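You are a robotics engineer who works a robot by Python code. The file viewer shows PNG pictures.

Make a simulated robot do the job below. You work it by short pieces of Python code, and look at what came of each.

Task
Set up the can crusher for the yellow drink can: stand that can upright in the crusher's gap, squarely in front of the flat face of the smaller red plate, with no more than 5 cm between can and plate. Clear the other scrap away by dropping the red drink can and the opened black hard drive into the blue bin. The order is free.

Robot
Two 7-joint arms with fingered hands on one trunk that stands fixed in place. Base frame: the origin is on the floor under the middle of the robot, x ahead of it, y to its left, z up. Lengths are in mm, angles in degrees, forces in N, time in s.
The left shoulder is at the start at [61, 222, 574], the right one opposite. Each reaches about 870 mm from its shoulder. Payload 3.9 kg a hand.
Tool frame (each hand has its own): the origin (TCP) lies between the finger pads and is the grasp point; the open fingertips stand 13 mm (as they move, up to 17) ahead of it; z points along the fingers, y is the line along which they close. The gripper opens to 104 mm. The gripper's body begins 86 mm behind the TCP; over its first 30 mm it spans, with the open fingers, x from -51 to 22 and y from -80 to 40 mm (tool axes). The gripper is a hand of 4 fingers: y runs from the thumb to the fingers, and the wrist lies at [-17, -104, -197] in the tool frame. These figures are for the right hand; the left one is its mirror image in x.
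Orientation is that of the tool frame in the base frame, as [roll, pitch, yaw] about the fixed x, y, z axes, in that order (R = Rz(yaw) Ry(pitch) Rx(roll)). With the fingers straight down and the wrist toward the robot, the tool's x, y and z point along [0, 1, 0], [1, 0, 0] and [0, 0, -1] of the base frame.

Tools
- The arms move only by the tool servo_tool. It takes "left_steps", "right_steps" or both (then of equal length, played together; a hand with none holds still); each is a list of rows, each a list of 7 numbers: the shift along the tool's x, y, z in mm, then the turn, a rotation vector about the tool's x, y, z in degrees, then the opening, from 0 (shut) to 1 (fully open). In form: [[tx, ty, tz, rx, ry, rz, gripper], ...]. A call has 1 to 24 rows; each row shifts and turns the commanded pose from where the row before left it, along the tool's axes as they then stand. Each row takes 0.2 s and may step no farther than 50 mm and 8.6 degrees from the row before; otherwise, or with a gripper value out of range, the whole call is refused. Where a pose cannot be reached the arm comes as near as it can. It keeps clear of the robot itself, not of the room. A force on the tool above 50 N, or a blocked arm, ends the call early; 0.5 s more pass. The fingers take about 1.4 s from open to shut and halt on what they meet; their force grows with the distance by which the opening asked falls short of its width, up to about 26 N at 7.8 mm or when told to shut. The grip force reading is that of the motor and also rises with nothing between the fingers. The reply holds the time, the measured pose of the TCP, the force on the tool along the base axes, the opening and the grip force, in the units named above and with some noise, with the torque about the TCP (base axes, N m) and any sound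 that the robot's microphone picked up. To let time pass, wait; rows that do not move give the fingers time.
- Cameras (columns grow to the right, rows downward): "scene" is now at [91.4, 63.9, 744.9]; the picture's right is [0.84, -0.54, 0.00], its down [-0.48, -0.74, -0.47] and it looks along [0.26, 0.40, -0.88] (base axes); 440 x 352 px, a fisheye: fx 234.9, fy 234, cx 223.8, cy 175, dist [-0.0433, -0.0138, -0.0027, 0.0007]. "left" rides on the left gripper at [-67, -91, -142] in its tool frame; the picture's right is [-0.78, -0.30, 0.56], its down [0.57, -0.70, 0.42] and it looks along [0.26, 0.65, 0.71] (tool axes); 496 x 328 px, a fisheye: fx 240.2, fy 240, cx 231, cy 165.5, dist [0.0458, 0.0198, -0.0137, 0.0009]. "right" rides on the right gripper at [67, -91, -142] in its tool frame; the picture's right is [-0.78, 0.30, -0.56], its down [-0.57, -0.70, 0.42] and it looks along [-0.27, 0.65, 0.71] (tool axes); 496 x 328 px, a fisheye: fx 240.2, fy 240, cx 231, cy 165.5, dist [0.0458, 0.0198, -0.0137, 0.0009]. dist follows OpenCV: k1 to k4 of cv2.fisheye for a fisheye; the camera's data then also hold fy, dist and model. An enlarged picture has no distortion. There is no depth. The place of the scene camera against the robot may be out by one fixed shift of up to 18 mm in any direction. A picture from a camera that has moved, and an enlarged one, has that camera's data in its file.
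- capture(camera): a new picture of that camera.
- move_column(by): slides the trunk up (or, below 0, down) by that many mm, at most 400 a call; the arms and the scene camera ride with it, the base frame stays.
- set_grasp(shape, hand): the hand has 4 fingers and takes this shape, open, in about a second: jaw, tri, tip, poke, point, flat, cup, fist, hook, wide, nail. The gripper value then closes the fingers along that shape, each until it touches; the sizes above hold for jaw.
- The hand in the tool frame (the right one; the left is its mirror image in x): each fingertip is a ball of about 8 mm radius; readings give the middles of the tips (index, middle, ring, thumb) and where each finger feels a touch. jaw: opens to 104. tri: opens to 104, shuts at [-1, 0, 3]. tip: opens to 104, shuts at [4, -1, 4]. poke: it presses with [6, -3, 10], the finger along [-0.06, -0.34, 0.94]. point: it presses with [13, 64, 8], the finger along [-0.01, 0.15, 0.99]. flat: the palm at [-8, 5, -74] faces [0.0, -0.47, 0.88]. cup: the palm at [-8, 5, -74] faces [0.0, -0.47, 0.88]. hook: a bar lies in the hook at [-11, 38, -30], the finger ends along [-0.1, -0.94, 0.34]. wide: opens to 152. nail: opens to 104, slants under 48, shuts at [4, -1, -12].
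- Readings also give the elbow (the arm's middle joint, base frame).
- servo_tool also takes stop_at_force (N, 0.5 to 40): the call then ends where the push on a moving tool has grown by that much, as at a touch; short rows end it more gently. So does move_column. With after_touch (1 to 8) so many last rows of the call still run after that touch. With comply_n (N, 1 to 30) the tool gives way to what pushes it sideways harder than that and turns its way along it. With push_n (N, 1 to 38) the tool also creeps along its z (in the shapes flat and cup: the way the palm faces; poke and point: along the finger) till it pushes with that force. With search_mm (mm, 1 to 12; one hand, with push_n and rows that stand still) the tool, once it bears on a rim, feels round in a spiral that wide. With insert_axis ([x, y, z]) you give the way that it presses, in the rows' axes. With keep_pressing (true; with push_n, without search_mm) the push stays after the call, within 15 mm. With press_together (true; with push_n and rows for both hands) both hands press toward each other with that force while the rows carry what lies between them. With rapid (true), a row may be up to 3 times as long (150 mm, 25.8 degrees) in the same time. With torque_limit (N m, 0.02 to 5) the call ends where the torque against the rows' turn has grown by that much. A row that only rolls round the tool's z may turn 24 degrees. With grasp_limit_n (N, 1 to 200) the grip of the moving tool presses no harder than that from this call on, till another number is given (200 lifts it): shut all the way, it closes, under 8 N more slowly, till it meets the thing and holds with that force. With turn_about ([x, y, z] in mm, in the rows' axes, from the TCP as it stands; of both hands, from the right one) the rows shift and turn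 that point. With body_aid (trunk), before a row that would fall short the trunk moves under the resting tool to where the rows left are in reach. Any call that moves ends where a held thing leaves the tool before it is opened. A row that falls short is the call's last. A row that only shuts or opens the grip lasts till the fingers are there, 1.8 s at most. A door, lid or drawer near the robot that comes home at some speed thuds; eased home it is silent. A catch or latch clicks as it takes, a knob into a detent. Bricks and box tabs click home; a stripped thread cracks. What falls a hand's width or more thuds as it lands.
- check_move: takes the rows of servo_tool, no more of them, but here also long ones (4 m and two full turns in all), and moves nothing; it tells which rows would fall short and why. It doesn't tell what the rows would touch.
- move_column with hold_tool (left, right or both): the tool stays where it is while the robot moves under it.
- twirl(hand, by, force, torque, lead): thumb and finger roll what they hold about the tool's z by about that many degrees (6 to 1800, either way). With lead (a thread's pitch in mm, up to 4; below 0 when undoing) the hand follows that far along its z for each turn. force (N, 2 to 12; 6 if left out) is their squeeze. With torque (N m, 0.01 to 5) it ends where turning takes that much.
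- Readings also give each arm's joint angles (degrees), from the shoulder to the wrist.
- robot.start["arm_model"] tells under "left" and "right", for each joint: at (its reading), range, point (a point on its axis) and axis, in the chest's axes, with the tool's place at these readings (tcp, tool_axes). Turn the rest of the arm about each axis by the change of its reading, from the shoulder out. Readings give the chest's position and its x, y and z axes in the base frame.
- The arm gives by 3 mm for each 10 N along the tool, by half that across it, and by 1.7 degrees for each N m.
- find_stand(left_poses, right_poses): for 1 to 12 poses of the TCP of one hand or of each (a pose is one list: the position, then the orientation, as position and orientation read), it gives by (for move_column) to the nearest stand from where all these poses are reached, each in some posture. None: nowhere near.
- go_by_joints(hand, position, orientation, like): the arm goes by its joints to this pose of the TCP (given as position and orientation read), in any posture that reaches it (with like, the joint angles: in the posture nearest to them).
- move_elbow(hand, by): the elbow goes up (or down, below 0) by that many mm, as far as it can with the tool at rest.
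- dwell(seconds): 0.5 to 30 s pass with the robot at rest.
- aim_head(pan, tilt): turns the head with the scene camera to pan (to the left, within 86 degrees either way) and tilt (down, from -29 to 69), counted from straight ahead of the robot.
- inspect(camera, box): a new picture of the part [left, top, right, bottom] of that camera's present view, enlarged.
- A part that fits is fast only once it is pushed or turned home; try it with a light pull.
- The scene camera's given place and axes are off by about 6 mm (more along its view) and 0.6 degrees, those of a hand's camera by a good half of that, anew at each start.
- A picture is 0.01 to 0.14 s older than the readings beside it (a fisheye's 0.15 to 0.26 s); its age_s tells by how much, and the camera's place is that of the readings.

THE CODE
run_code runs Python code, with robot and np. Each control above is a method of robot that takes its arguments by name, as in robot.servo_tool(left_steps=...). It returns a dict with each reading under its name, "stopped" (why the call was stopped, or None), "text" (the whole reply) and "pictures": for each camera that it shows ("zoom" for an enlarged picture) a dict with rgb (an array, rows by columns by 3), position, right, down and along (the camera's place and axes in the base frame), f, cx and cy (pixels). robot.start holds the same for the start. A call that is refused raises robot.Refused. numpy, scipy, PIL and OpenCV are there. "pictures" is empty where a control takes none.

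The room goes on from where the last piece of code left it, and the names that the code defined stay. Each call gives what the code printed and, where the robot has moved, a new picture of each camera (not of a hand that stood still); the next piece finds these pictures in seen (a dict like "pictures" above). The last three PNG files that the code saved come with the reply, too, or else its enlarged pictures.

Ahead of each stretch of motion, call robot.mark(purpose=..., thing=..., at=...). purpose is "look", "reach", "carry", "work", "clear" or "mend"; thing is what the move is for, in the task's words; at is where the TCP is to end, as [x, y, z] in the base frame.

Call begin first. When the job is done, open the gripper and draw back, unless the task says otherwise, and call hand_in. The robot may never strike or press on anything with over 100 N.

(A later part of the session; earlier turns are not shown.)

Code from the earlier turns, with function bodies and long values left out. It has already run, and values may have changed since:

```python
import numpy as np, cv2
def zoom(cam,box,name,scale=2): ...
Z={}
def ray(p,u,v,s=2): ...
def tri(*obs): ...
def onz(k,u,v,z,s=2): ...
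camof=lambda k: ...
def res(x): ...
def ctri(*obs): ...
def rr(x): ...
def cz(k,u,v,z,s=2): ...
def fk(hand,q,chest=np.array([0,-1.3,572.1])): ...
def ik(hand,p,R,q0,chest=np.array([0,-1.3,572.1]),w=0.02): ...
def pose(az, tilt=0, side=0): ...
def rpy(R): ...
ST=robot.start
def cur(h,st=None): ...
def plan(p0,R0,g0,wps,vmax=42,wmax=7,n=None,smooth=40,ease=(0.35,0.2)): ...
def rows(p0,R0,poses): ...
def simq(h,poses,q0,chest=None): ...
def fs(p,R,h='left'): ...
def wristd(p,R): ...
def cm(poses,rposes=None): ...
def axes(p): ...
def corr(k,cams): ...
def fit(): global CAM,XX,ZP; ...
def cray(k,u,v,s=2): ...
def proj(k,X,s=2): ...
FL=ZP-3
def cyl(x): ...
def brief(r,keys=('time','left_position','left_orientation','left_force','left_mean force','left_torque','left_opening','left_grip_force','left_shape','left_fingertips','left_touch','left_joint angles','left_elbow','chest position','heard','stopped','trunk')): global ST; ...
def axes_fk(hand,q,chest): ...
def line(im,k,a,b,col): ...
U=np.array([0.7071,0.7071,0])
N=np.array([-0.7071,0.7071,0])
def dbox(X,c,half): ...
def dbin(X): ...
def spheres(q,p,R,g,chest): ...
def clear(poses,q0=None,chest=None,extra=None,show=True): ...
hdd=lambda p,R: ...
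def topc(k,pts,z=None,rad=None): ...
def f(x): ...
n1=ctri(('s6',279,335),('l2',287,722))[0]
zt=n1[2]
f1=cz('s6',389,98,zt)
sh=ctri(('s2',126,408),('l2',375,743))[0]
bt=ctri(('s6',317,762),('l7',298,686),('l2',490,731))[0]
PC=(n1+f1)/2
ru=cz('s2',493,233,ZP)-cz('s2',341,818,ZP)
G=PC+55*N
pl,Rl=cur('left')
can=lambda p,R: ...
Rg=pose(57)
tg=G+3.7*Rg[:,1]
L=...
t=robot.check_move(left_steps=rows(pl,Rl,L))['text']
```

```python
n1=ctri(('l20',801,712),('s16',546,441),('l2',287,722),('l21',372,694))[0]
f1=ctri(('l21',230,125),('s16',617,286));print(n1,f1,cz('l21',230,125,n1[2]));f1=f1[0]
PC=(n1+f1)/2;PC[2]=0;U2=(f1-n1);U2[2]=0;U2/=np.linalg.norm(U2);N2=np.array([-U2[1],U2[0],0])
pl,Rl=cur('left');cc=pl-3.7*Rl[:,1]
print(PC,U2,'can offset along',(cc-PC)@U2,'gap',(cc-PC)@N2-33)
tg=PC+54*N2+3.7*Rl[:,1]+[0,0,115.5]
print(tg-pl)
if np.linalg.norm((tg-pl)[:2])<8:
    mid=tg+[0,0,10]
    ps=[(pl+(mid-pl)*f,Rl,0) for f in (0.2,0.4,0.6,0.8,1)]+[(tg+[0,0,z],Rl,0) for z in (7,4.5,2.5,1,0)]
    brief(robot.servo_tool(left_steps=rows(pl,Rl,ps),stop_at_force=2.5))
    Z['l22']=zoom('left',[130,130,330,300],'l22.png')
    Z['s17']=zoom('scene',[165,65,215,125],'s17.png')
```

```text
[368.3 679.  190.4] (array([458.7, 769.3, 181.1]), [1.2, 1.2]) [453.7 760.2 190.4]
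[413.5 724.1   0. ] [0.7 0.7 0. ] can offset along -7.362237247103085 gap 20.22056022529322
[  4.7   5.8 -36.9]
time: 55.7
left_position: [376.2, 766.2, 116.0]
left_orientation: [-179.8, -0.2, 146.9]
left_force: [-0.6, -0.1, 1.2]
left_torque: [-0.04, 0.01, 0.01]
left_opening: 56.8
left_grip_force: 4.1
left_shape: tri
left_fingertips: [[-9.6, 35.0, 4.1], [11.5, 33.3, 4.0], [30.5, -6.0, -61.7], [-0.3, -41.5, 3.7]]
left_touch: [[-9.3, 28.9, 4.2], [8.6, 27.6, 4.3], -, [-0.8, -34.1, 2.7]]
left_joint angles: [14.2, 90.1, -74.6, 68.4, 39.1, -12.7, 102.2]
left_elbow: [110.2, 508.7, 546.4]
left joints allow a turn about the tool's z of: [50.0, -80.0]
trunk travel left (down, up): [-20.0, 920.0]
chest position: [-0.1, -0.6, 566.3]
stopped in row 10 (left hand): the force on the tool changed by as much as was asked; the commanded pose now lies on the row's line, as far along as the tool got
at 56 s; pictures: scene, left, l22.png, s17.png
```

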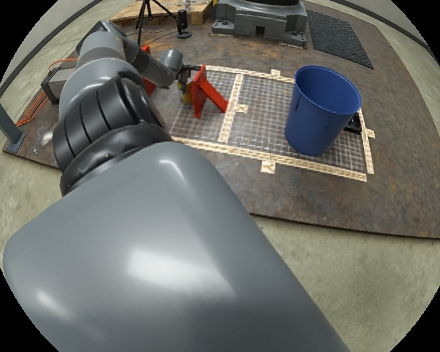

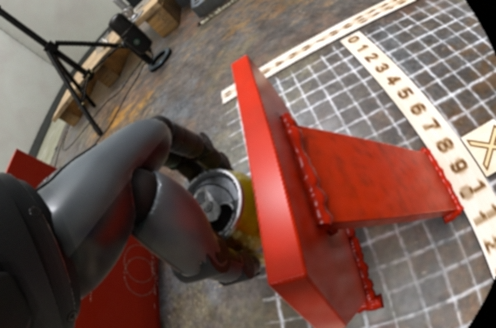

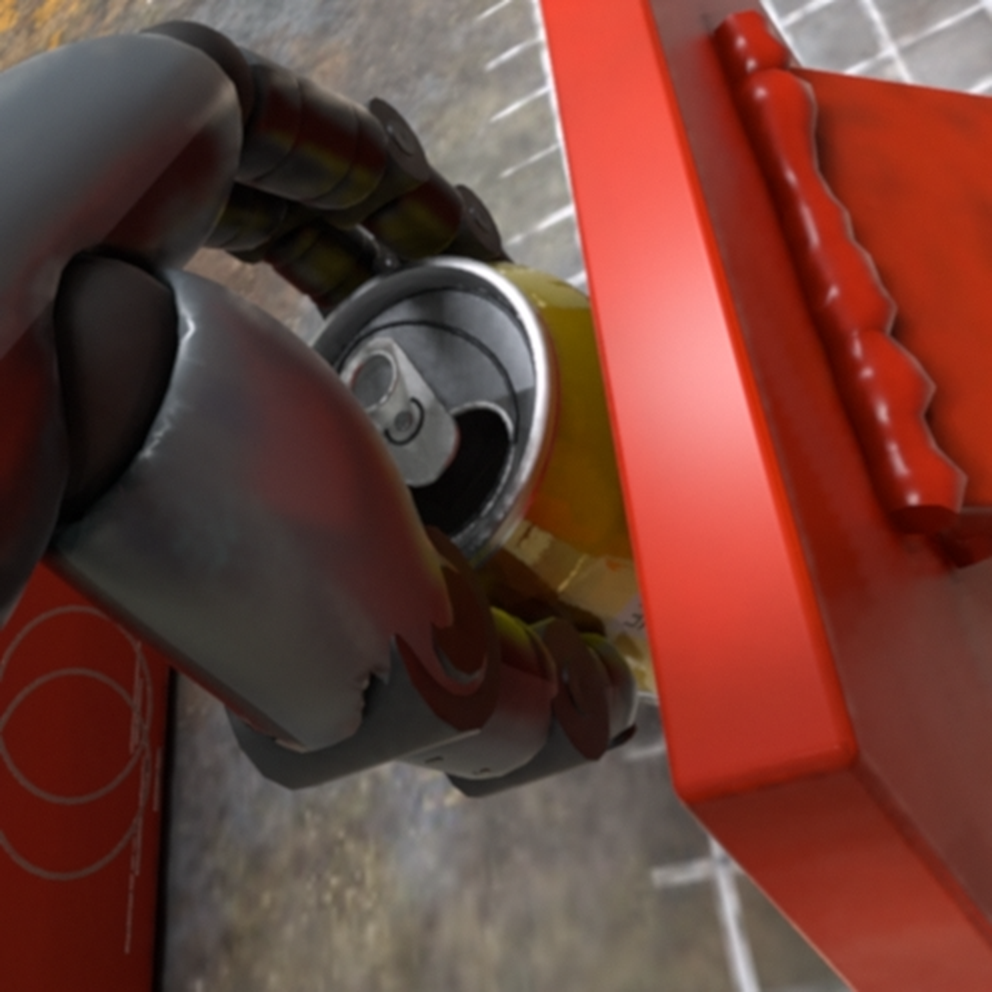

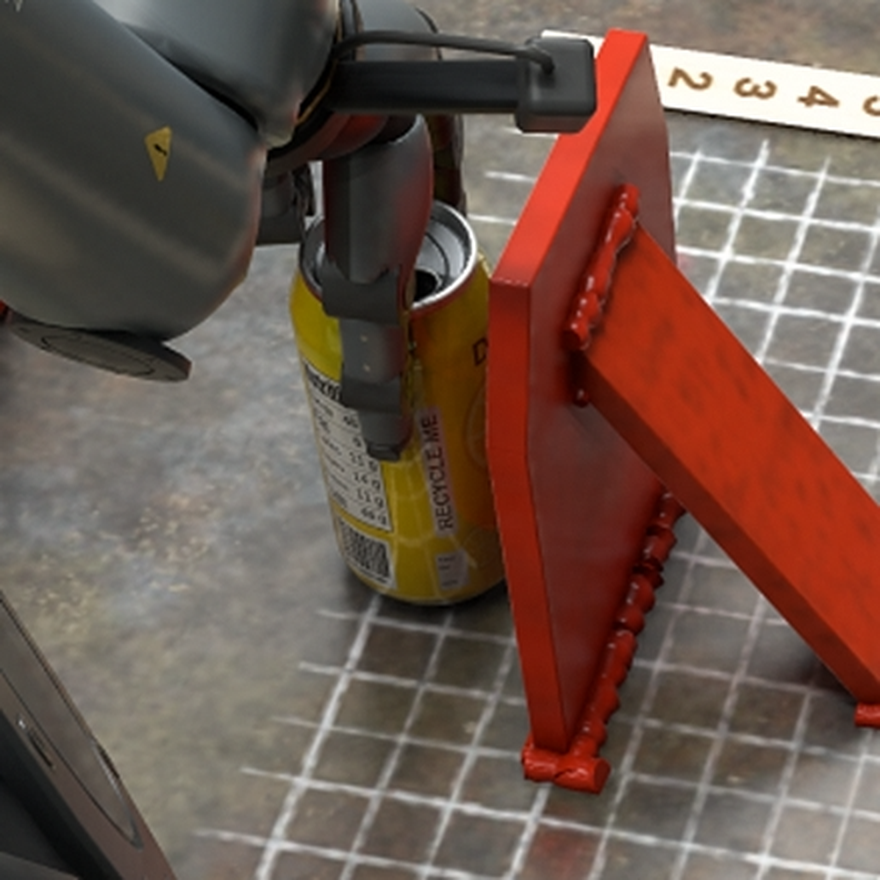

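```python
pl,Rl=cur('left')
L=plan(pl,Rl,0.86,[(pl+[0,0,150],Rl,0.88),(np.array([345,690,350.]),pose(55),1)],vmax=36,smooth=50,ease=(0.2,0.25))
clear(L)
t=robot.check_move(left_steps=rows(pl,Rl,L))['text'];print(t)
robot.mark(purpose='clear',thing='yellow drink can',at=[345,690,350])
brief(robot.servo_tool(left_steps=[[0,0,0,0,0,0,0.86]]))
if t.startswith('every row') and ST['left_opening']>80 and 'left_touch' not in ST['text']:
    brief(robot.servo_tool(left_steps=rows(pl,Rl,L)))
    Z['l23']=zoom('left',[150,110,370,320],'l23.png')
    Z['s18']=zoom('scene',[140,50,230,135],'s18.png')
```

```text
[376. 766. 123.] [ 14.  91. -75.  70.  40. -13. 102.] 0.0 {'bin': (288, 'cam'), 'small': (29, 'thumb'), 'big': (143, 'hand')}
[376. 766. 141.] [ 15.  94. -75.  73.  42. -13. 101.] 0.0 {'bin': (287, 'cam'), 'small': (30, 'thumb'), 'big': (142, 'hand')}
[376. 766. 170.] [ 17. 100. -76.  78.  46. -14.  98.] 0.0 {'bin': (289, 'cam'), 'small': (32, 'thumb'), 'big': (142, 'hand')}
[376. 766. 204.] [ 19. 105. -77.  83.  53. -16.  92.] 0.0 {'bin': (293, 'cam'), 'small': (34, 'thumb'), 'big': (142, 'hand')}
[376. 766. 237.] [ 21. 110. -76.  87.  60. -18.  85.] 0.0 {'bin': (302, 'cam'), 'small': (48, 'thumb'), 'big': (142, 'hand')}
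[373. 760. 268.] [ 21. 115. -75.  92.  65. -19.  82.] 0.0 {'bin': (310, 'cam'), 'small': (71, 'thumb'), 'big': (146, 'hand')}
[366. 741. 294.] [ 22. 121. -75.  99.  64. -19.  84.] 0.0 {'bin': (314, 'cam'), 'small': (91, 'thumb'), 'big': (156, 'hand')}
[358. 721. 316.] [ 23. 127. -75. 105.  63. -19.  86.] 0.0 {'bin': (319, 'cam'), 'small': (110, 'hand'), 'big': (169, 'hand')}
[351. 706. 333.] [ 23. 132. -75. 110.  63. -19.  87.] 0.0 {'bin': (325, 'cam'), 'small': (124, 'hand'), 'big': (180, 'hand')}
[347. 695. 344.] [ 24. 135. -75. 113.  63. -19.  87.] 0.0 {'bin': (329, 'cam'), 'small': (135, 'hand'), 'big': (188, 'hand')}
[345. 690. 350.] [ 24. 136. -75. 115.  64. -19.  86.] 0.0 {'bin': (332, 'cam'), 'small': (140, 'hand'), 'big': (193, 'hand')}
every row is in reach
left fingertips at the last pose, as now bent (base frame): [[374.0, 712.0, 346.0], [355.0, 722.0, 346.0], [317.0, 701.0, 411.0], [322.0, 655.0, 347.0]]
time: 57.1
left_position: [377.4, 766.1, 116.3]
left_orientation: [-179.8, -0.2, 146.9]
left_force: [-0.2, 0.5, -0.1]
left_mean force: [0.01, 0.12, 0.14]
left_torque: [0.03, -0.02, 0.0]
left_opening: 88.9
left_grip_force: 0.1
left_shape: tri
left_fingertips: [[-12.1, 51.6, 3.1], [10.8, 51.9, 4.0], [29.8, -7.8, -54.2], [0.4, -53.2, 3.5]]
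left_joint angles: [14.1, 90.0, -74.5, 68.4, 39.0, -12.7, 102.3]
left_elbow: [110.2, 508.7, 546.4]
left joints allow a turn about the tool's z of: [50.0, -80.0]
trunk travel left (down, up): [-20.0, 920.0]
chest position: [0.0, -0.5, 566.3]
time: 59.8
left_position: [344.8, 687.5, 350.3]
left_orientation: [-179.9, 0.1, 145.3]
left_force: [-0.3, -0.3, 0.2]
left_torque: [-0.01, -0.03, 0.0]
left_opening: 99.7
left_grip_force: 0.1
left_shape: tri
left_fingertips: [[-11.7, 56.6, 3.4], [10.9, 59.4, 4.9], [29.8, -7.8, -54.2], [0.2, -60.3, 1.4]]
left_joint angles: [22.5, 136.5, -74.5, 115.0, 63.4, -18.6, 87.8]
left_elbow: [43.5, 442.3, 756.5]
left joints allow a turn about the tool's z of: [10.0, -130.0]
trunk travel left (down, up): [-20.0, 920.0]
chest position: [0.0, -0.5, 566.3]
at 60 s; pictures: scene, left, l23.png, s18.png
```

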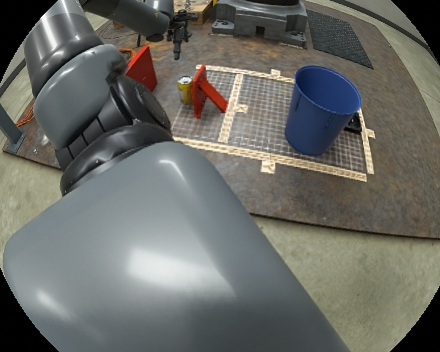

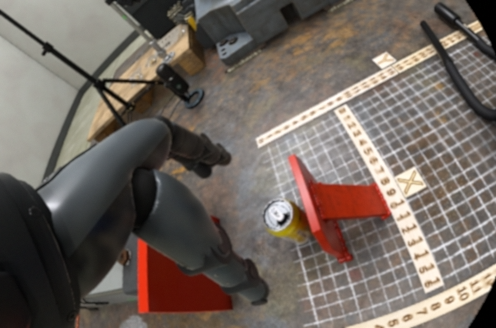

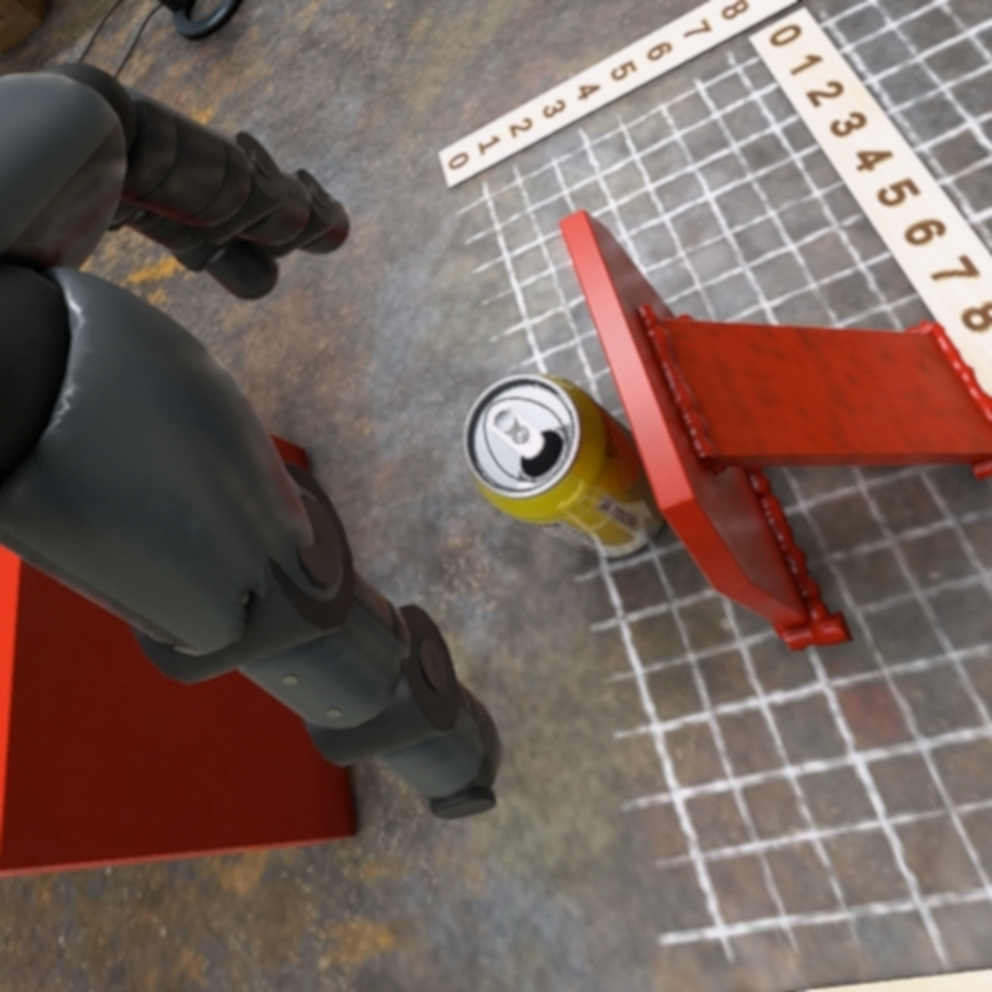

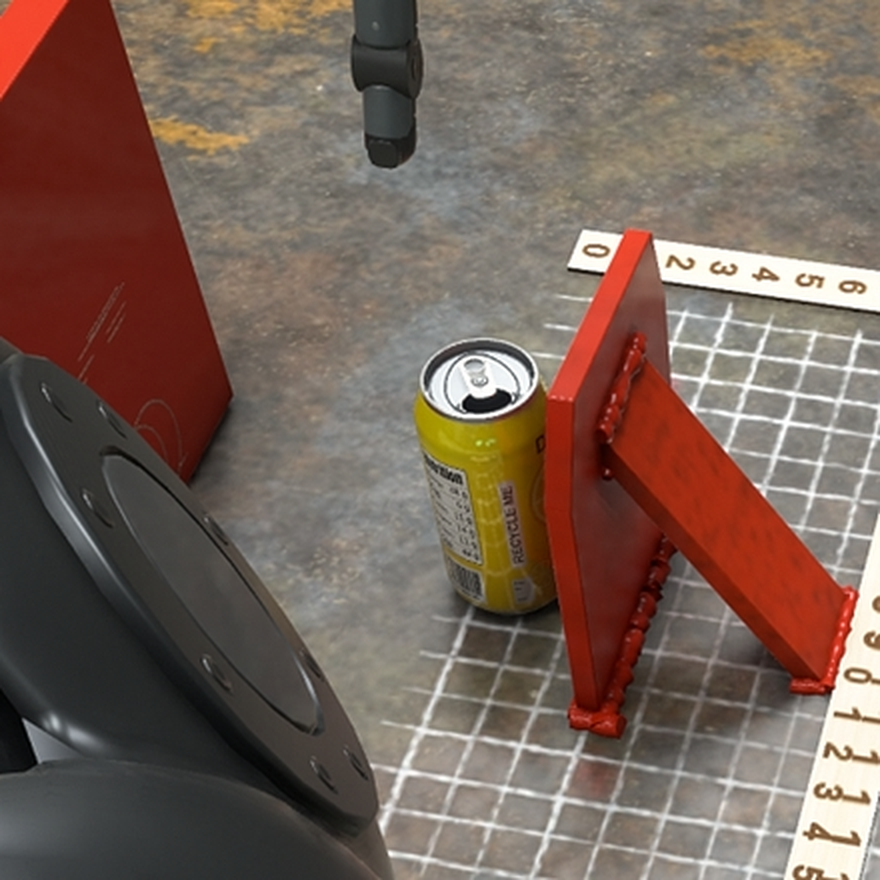

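```python
ct=ctri(('l23',522,436),('s18',479,379));a=ctri(('l23',659,511),('s18',548,399));b=ctri(('l23',559,222),('s18',625,231));print(ct,a,b)
u=b[0]-a[0];u[2]=0;u/=np.linalg.norm(u);n=np.array([-u[1],u[0],0]);m=(a[0]+b[0])/2
print('gap',(ct[0]-m)@n-33,'off centre',(ct[0]-m)@u)
Z['lf0']=robot.start['pictures']['left'];r=robot.capture(camera='left');Z['lf1']=r['pictures']['left']
print('bar ends start',cz('lf0',223,119,FL+15,1),cz('lf0',222,138,FL+12,1))
print('bar ends now',cz('lf1',438,8,FL+15,1),cz('lf1',423,23,FL+12,1))
Z['s19']=zoom('scene',[270,55,385,175],'s19.png')
Z['l24']=zoom('left',[400,0,496,130],'l24.png')
Z['r7']=zoom('right',[0,0,170,160],'r7.png')
```

```text
(array([371.8, 756.8, 144.9]), [1.4, 1.4]) (array([367.4, 674.9, 192. ]), [0.1, 0.1]) (array([458. , 765.9, 181.6]), [1.3, 1.3])
gap 21.66623034318455 off centre -3.061578035243421
bar ends start [1088.   592.3   35.5] [998.3 631.3  32.5]
bar ends now [1092.1  586.2   35.5] [1011.9  628.4   32.5]
at 60 s; pictures: s19.png, l24.png, r7.png
```

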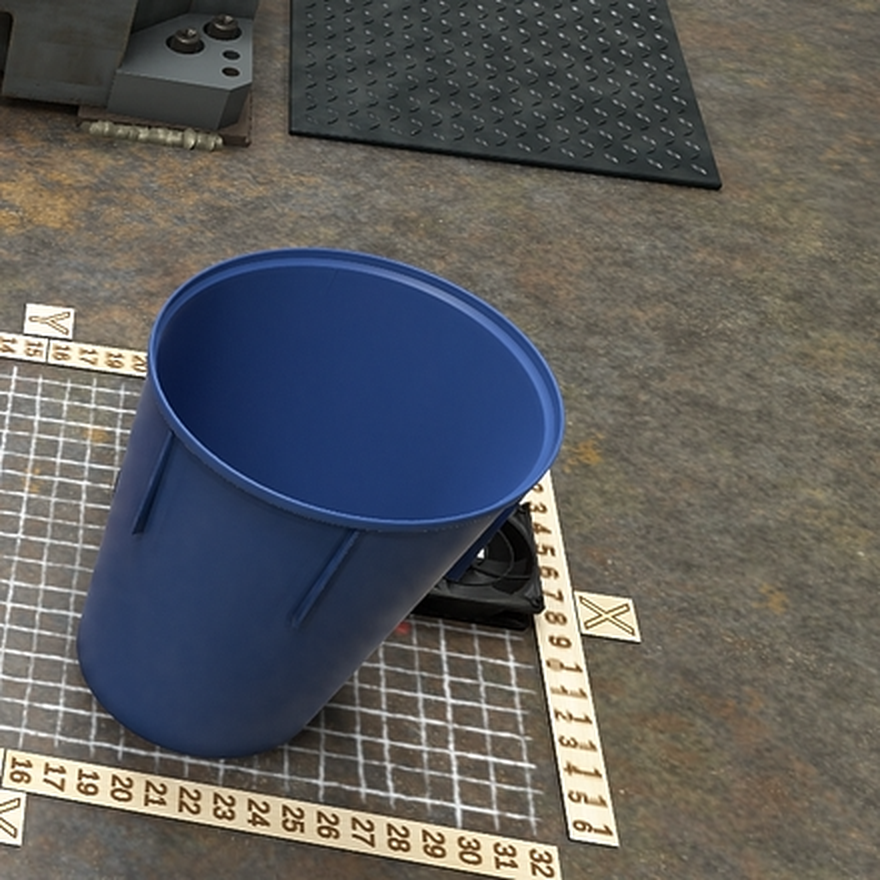

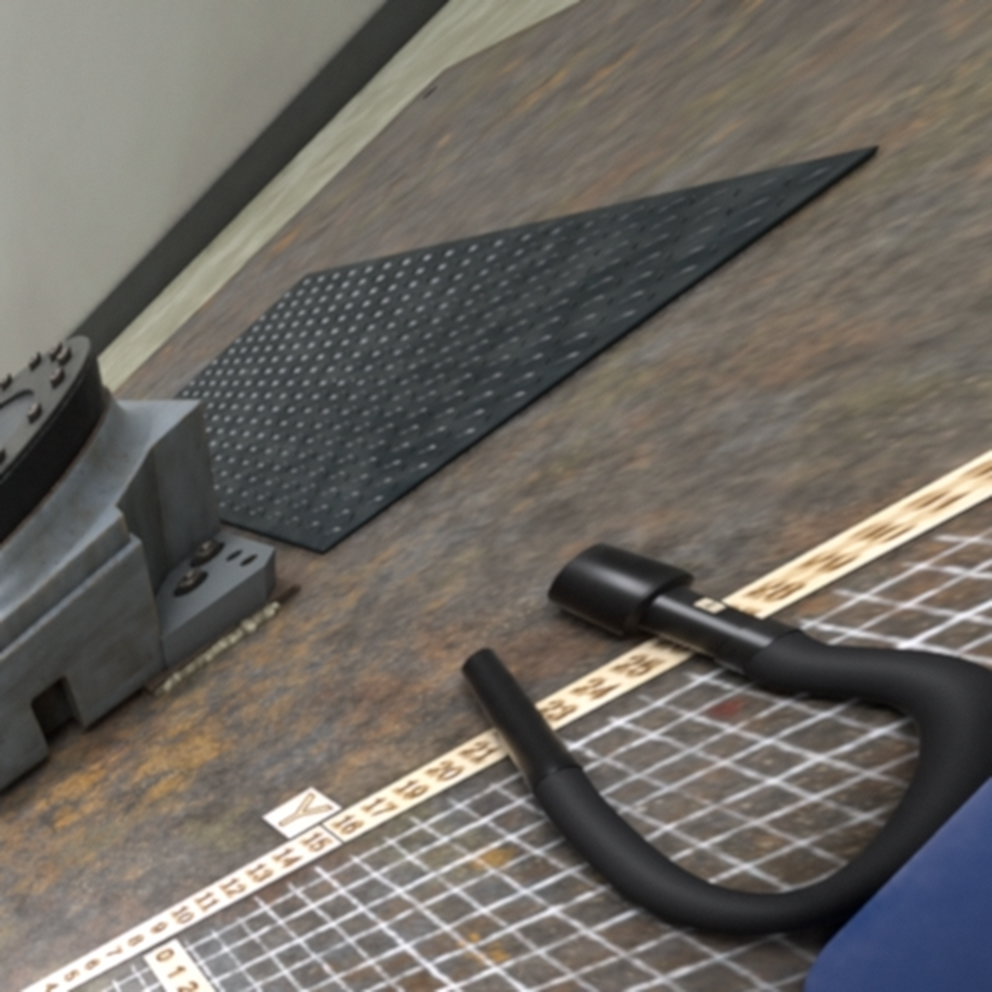

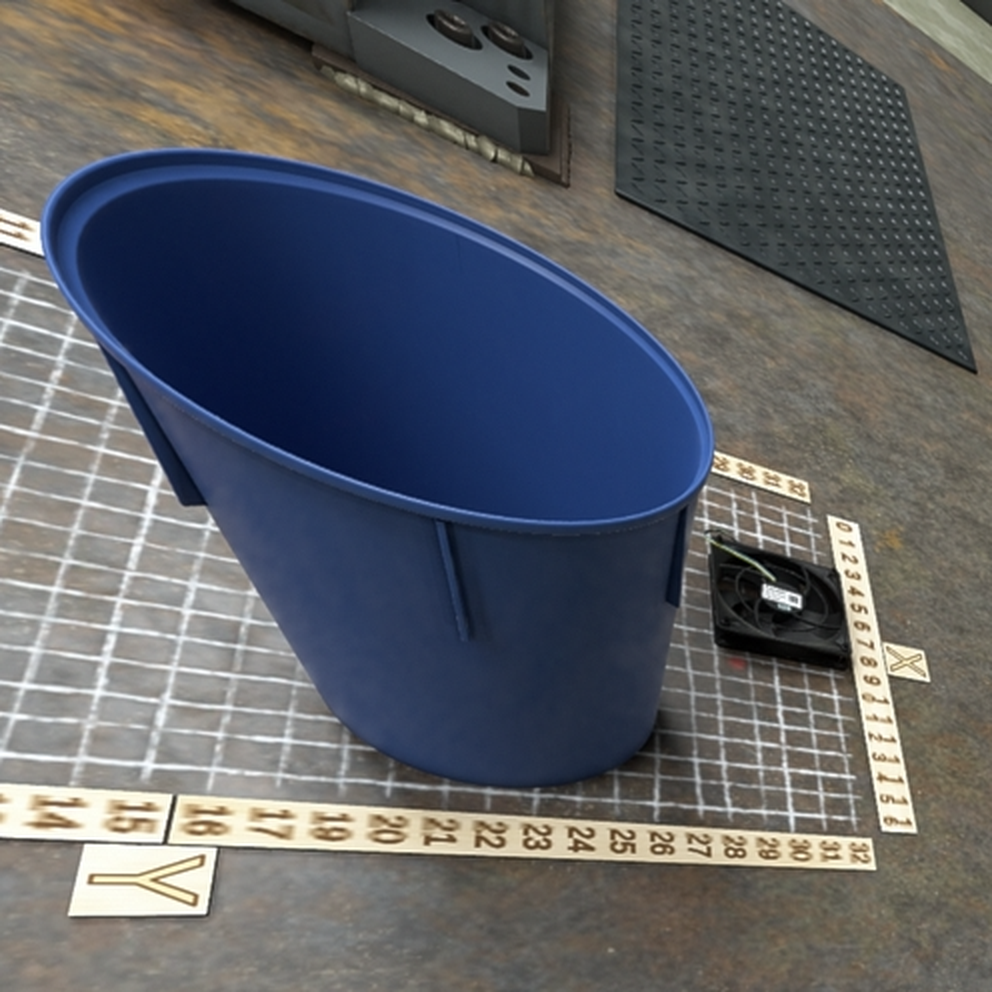

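Request:
hand_in()

```text
Handed in.
```

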